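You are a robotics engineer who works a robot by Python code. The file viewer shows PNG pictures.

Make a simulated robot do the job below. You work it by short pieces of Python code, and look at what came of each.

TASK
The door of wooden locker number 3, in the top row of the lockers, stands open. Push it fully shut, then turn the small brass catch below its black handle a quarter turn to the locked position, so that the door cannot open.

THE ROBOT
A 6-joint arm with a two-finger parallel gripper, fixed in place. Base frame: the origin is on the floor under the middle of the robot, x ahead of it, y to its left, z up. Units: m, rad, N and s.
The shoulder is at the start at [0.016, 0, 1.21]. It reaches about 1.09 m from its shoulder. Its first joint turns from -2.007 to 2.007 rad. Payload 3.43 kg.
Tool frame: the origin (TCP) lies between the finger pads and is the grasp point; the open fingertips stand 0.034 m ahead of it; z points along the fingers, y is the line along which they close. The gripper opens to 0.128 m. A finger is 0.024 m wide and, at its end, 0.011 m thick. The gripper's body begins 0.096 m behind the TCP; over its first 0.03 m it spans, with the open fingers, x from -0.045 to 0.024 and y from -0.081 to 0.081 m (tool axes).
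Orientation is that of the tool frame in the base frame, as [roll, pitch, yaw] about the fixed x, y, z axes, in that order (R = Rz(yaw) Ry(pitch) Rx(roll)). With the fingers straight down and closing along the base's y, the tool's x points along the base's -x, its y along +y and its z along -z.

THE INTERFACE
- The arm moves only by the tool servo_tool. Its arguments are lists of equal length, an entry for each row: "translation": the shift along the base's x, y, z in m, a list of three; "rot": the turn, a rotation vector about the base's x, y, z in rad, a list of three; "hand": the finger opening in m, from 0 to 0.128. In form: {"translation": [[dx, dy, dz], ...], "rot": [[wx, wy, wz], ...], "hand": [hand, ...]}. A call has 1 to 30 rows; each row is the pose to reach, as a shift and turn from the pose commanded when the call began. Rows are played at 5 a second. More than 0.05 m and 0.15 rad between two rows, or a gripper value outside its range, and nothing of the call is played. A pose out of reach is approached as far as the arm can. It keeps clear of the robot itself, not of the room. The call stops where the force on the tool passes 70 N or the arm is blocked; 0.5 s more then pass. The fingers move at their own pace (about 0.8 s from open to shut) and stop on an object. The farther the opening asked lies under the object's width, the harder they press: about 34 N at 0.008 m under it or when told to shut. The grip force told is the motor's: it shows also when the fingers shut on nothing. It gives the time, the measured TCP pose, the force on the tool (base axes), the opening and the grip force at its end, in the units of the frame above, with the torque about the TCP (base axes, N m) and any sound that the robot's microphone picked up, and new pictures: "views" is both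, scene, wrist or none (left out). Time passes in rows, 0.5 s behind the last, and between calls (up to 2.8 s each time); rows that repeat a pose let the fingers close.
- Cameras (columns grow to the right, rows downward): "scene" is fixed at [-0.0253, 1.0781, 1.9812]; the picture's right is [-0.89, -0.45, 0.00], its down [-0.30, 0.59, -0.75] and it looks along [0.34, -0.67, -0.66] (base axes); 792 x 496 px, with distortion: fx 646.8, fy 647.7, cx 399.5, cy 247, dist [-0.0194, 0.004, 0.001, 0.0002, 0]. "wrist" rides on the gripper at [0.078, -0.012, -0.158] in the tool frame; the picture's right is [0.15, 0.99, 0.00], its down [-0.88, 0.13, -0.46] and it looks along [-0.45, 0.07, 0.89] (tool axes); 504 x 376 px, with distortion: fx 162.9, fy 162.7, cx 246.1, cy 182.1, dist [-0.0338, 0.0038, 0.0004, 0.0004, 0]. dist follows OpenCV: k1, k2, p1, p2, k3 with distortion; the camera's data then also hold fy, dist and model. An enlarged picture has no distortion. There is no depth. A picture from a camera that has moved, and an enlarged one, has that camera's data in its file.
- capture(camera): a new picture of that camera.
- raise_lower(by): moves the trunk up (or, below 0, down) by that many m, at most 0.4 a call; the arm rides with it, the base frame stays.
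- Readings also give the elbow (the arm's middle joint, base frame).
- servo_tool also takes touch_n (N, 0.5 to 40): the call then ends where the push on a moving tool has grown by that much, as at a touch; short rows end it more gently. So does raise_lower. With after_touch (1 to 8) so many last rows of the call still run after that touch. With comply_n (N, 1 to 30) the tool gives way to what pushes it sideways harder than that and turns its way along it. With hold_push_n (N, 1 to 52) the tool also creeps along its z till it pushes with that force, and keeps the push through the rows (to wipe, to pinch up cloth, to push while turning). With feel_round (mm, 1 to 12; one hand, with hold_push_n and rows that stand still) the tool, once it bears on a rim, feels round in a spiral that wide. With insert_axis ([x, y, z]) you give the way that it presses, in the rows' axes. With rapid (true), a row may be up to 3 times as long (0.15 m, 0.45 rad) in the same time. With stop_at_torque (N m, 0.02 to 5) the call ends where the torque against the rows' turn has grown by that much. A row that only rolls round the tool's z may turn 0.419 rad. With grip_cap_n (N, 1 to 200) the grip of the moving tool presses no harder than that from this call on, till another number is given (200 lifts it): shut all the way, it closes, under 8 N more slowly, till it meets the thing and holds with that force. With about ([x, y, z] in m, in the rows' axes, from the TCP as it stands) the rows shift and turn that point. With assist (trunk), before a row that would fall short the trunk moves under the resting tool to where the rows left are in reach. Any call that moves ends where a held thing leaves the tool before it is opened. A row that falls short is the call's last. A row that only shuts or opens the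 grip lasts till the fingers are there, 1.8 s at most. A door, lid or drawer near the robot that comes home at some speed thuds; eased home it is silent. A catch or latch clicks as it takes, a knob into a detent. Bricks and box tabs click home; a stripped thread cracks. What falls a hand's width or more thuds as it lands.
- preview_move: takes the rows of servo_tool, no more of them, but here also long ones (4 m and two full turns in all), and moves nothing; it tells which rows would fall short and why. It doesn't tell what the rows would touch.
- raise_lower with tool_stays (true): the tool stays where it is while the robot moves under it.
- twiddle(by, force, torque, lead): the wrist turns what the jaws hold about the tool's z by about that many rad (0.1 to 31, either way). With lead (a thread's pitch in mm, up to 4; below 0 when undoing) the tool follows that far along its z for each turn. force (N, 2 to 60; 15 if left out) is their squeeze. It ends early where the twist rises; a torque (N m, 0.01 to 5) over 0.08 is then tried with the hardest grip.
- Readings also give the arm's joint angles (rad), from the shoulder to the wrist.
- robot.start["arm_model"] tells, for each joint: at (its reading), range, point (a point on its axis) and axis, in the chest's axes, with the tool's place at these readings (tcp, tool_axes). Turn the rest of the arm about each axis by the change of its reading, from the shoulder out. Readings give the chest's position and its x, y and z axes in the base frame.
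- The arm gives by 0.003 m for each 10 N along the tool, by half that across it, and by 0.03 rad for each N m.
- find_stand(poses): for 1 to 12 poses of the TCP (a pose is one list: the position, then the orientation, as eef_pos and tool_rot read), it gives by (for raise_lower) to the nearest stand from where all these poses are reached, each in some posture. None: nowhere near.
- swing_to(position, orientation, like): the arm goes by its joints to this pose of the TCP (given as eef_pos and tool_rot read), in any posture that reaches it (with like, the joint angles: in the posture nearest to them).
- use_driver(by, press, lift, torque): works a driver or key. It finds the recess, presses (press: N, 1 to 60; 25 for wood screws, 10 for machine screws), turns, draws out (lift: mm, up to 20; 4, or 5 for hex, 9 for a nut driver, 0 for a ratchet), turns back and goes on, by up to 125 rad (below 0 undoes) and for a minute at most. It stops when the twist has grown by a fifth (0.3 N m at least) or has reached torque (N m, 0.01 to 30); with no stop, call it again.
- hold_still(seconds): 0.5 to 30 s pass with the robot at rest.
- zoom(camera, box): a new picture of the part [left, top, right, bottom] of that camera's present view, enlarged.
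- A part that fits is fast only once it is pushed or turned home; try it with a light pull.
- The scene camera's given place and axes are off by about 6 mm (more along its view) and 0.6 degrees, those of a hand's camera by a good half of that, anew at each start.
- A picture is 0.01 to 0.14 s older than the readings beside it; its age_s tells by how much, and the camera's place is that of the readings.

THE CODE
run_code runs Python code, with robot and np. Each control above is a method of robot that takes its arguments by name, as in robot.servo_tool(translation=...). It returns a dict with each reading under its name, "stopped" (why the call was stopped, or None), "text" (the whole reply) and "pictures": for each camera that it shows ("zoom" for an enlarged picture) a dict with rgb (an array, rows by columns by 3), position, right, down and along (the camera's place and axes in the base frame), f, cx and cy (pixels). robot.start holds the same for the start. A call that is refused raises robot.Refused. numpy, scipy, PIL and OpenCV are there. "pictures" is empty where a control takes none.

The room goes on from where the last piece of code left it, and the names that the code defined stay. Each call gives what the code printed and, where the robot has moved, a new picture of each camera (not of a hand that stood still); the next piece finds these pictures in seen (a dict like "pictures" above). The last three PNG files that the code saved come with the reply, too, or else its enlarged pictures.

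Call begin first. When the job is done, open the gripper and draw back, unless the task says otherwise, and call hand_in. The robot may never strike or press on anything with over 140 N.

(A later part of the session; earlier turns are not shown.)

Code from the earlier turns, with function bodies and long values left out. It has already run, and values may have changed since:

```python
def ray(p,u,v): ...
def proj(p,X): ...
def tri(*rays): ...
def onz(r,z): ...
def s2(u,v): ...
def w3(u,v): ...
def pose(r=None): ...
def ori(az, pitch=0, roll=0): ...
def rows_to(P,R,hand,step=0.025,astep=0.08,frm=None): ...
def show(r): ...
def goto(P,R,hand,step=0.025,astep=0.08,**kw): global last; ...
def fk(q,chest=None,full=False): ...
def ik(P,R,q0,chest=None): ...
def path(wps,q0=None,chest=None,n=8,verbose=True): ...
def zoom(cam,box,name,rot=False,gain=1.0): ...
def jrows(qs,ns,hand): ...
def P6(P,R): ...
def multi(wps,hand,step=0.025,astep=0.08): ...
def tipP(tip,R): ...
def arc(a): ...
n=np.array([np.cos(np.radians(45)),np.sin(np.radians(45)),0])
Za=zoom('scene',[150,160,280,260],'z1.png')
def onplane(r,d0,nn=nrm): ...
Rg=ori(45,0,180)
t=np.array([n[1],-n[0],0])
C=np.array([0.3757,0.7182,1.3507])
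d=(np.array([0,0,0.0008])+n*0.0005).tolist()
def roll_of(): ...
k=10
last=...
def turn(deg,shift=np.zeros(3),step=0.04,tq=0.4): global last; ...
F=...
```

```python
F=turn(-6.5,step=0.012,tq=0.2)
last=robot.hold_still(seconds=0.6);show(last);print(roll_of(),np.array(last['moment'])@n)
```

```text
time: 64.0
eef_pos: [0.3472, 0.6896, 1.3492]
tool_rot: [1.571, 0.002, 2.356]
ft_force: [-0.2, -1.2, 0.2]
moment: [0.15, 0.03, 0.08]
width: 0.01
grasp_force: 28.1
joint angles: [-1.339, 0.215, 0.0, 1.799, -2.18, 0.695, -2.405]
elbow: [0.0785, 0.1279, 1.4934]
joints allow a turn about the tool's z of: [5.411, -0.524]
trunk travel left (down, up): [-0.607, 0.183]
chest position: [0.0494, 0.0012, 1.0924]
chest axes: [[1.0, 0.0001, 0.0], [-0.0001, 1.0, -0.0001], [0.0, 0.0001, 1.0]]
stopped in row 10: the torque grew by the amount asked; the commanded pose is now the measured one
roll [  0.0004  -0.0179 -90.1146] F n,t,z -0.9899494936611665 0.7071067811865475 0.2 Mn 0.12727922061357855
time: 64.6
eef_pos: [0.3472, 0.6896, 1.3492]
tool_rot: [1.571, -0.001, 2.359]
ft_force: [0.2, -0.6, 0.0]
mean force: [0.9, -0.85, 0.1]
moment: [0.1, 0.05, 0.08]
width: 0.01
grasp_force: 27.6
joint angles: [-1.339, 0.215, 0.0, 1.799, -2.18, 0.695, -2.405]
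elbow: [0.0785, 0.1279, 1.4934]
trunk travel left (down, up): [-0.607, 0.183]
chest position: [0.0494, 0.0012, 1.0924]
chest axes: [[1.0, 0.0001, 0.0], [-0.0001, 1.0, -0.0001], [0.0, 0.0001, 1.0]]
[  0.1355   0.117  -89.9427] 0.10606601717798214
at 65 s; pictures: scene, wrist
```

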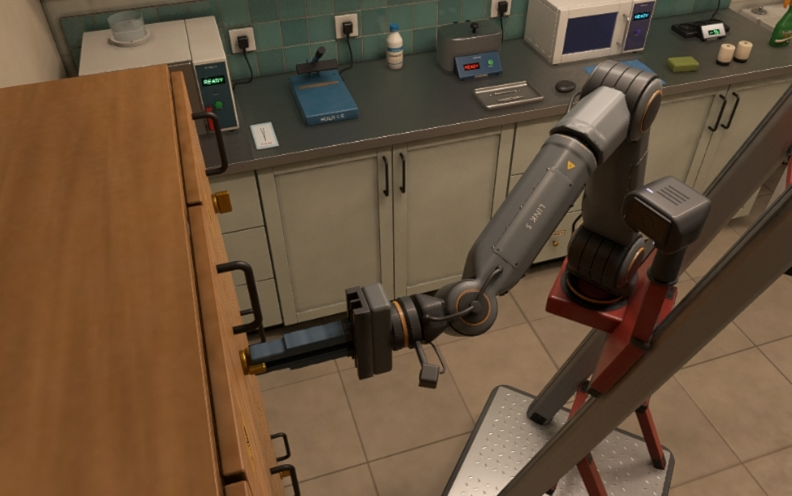

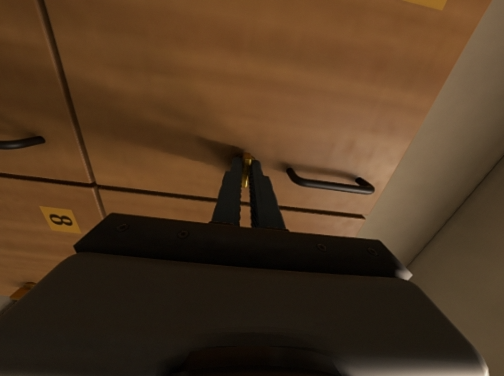

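```python
last=robot.servo_tool(translation=[[0,0,0]]*4,rot=[[0,0,0]]*4,hand=[0.035]*4);show(last)
p,R=pose()
goto(p-n*0.075,R,0.035,step=0.008)
rw=rows_to(C-n*0.14,Rg,0.128,0.01,0.1);pv=robot.preview_move(**rw);print(pv['text'])
if pv['text'].startswith('every row'):
    last=robot.servo_tool(**rw);show(last)
last=robot.hold_still(seconds=2);show(last)
Wf=robot.capture(camera='wrist')['pictures']['wrist']
u,v=proj(Wf,C)[0]
Zf=zoom('wrist',[int(u-42),int(v-32),int(u+42),int(v+31)],'z1.png')
Zs5=zoom('scene',[150,170,330,400],'z2.png')
Za2=zoom('scene',[150,160,280,260],'z3.png')
print('door edge picture change',np.abs(Za2['rgb'].astype(float)-Za['rgb']).mean())
print(proj(Zf,[C-n*0.021+t*0.02,C-n*0.021-t*0.02]))
```

```text
time: 65.9
eef_pos: [0.3472, 0.6898, 1.3491]
tool_rot: [1.571, 0.001, 2.356]
ft_force: [-0.1, 0.0, 0.4]
mean force: [0.3, -0.45, 0.07]
moment: [-0.01, 0.01, -0.03]
width: 0.0346
grasp_force: 0.1
joint angles: [-1.339, 0.215, 0.0, 1.799, -2.18, 0.695, -2.405]
elbow: [0.0785, 0.1279, 1.4934]
joints allow a turn about the tool's z of: [5.411, -0.524]
trunk travel left (down, up): [-0.607, 0.183]
chest position: [0.0494, 0.0012, 1.0924]
chest axes: [[1.0, 0.0, 0.0], [0.0, 1.0, -0.0001], [0.0, 0.0001, 1.0]]
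time: 68.2
eef_pos: [0.2947, 0.637, 1.3498]
tool_rot: [1.57, 0.002, 2.357]
ft_force: [0.1, 0.4, -0.7]
moment: [-0.01, 0.0, 0.0]
width: 0.0346
grasp_force: 0.1
joint angles: [-1.422, 0.077, 0.0, 1.972, -2.129, 0.777, -2.423]
elbow: [0.0585, 0.0717, 1.5068]
joints allow a turn about the tool's z of: [5.411, -0.524]
trunk travel left (down, up): [-0.607, 0.183]
chest position: [0.0493, 0.0011, 1.0924]
chest axes: [[1.0, 0.0, 0.0001], [0.0, 1.0, 0.0], [-0.0001, 0.0, 1.0]]
every row is in reach
time: 71.9
eef_pos: [0.2772, 0.6196, 1.3514]
tool_rot: [-0.418, -1.566, -1.932]
ft_force: [0.3, 0.2, -0.4]
moment: [0.01, 0.0, 0.0]
width: 0.128
grasp_force: 0.2
joint angles: [-1.456, 0.03, 0.0, 2.028, -2.112, 0.805, -0.857]
elbow: [0.0564, 0.0527, 1.508]
joints allow a turn about the tool's z of: [3.84, -2.094]
trunk travel left (down, up): [-0.607, 0.183]
chest position: [0.0494, 0.0013, 1.0924]
chest axes: [[1.0, 0.0, 0.0], [0.0, 1.0, -0.0002], [0.0, 0.0002, 1.0]]
time: 73.9
eef_pos: [0.2773, 0.6195, 1.3517]
tool_rot: [0.02, -1.566, -2.373]
ft_force: [-0.3, 0.4, -0.3]
mean force: [0.13, 0.05, 0.04]
moment: [-0.02, -0.01, -0.01]
width: 0.128
grasp_force: 0.0
joint angles: [-1.456, 0.03, 0.0, 2.028, -2.114, 0.806, -0.859]
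elbow: [0.0564, 0.0527, 1.508]
trunk travel left (down, up): [-0.607, 0.183]
chest position: [0.0493, 0.0012, 1.0924]
chest axes: [[1.0, 0.0, 0.0], [0.0, 1.0, -0.0001], [0.0, 0.0001, 1.0]]
door edge picture change 0.9019292658850891
[[323.808  226.0151]
 [189.3179 206.316 ]]
at 74 s; pictures: scene, wrist, z1.png, z2.png, z3.png
```

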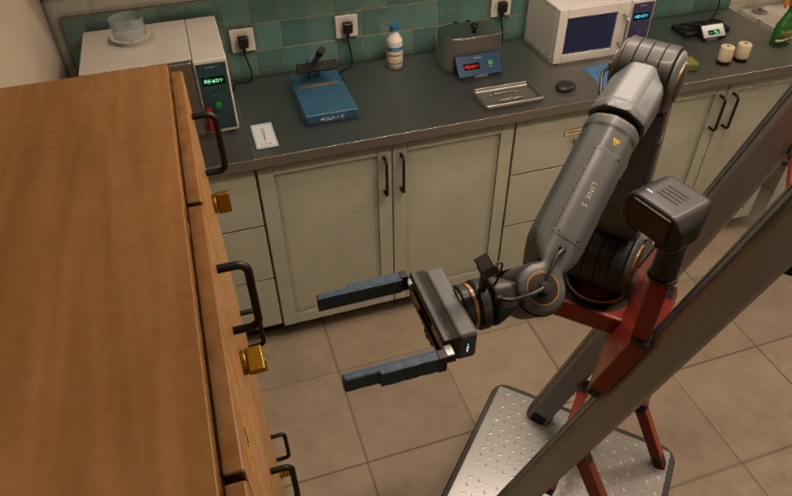

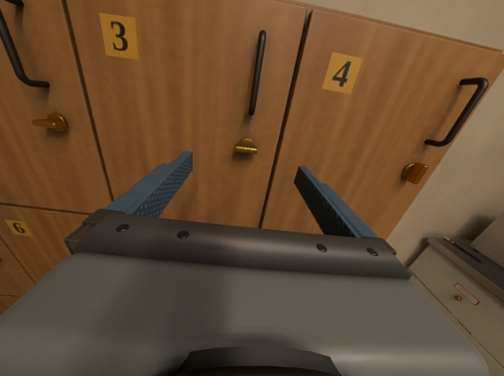

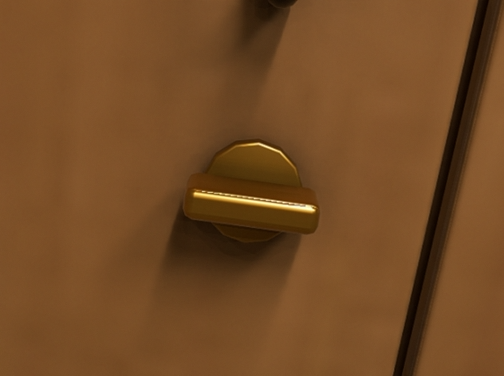

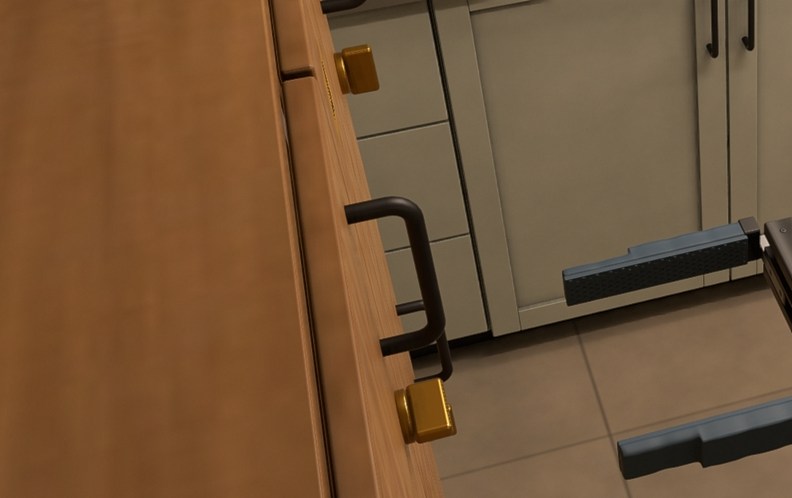

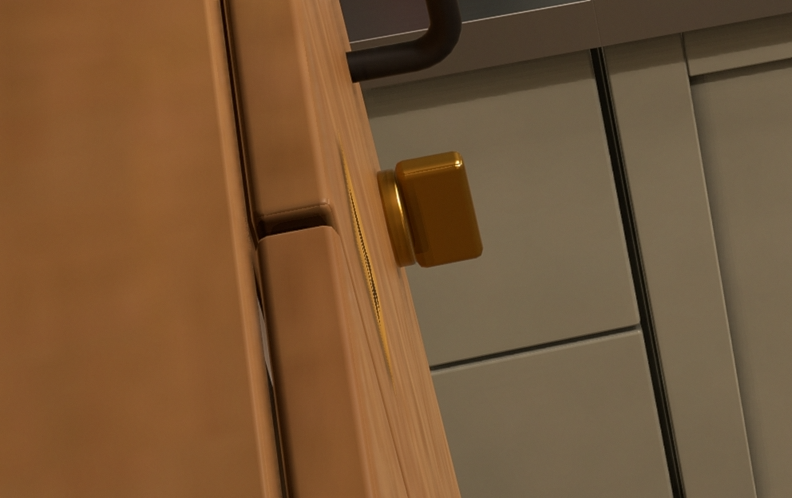

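Request:
hand_in()

```text
Handed in.
```

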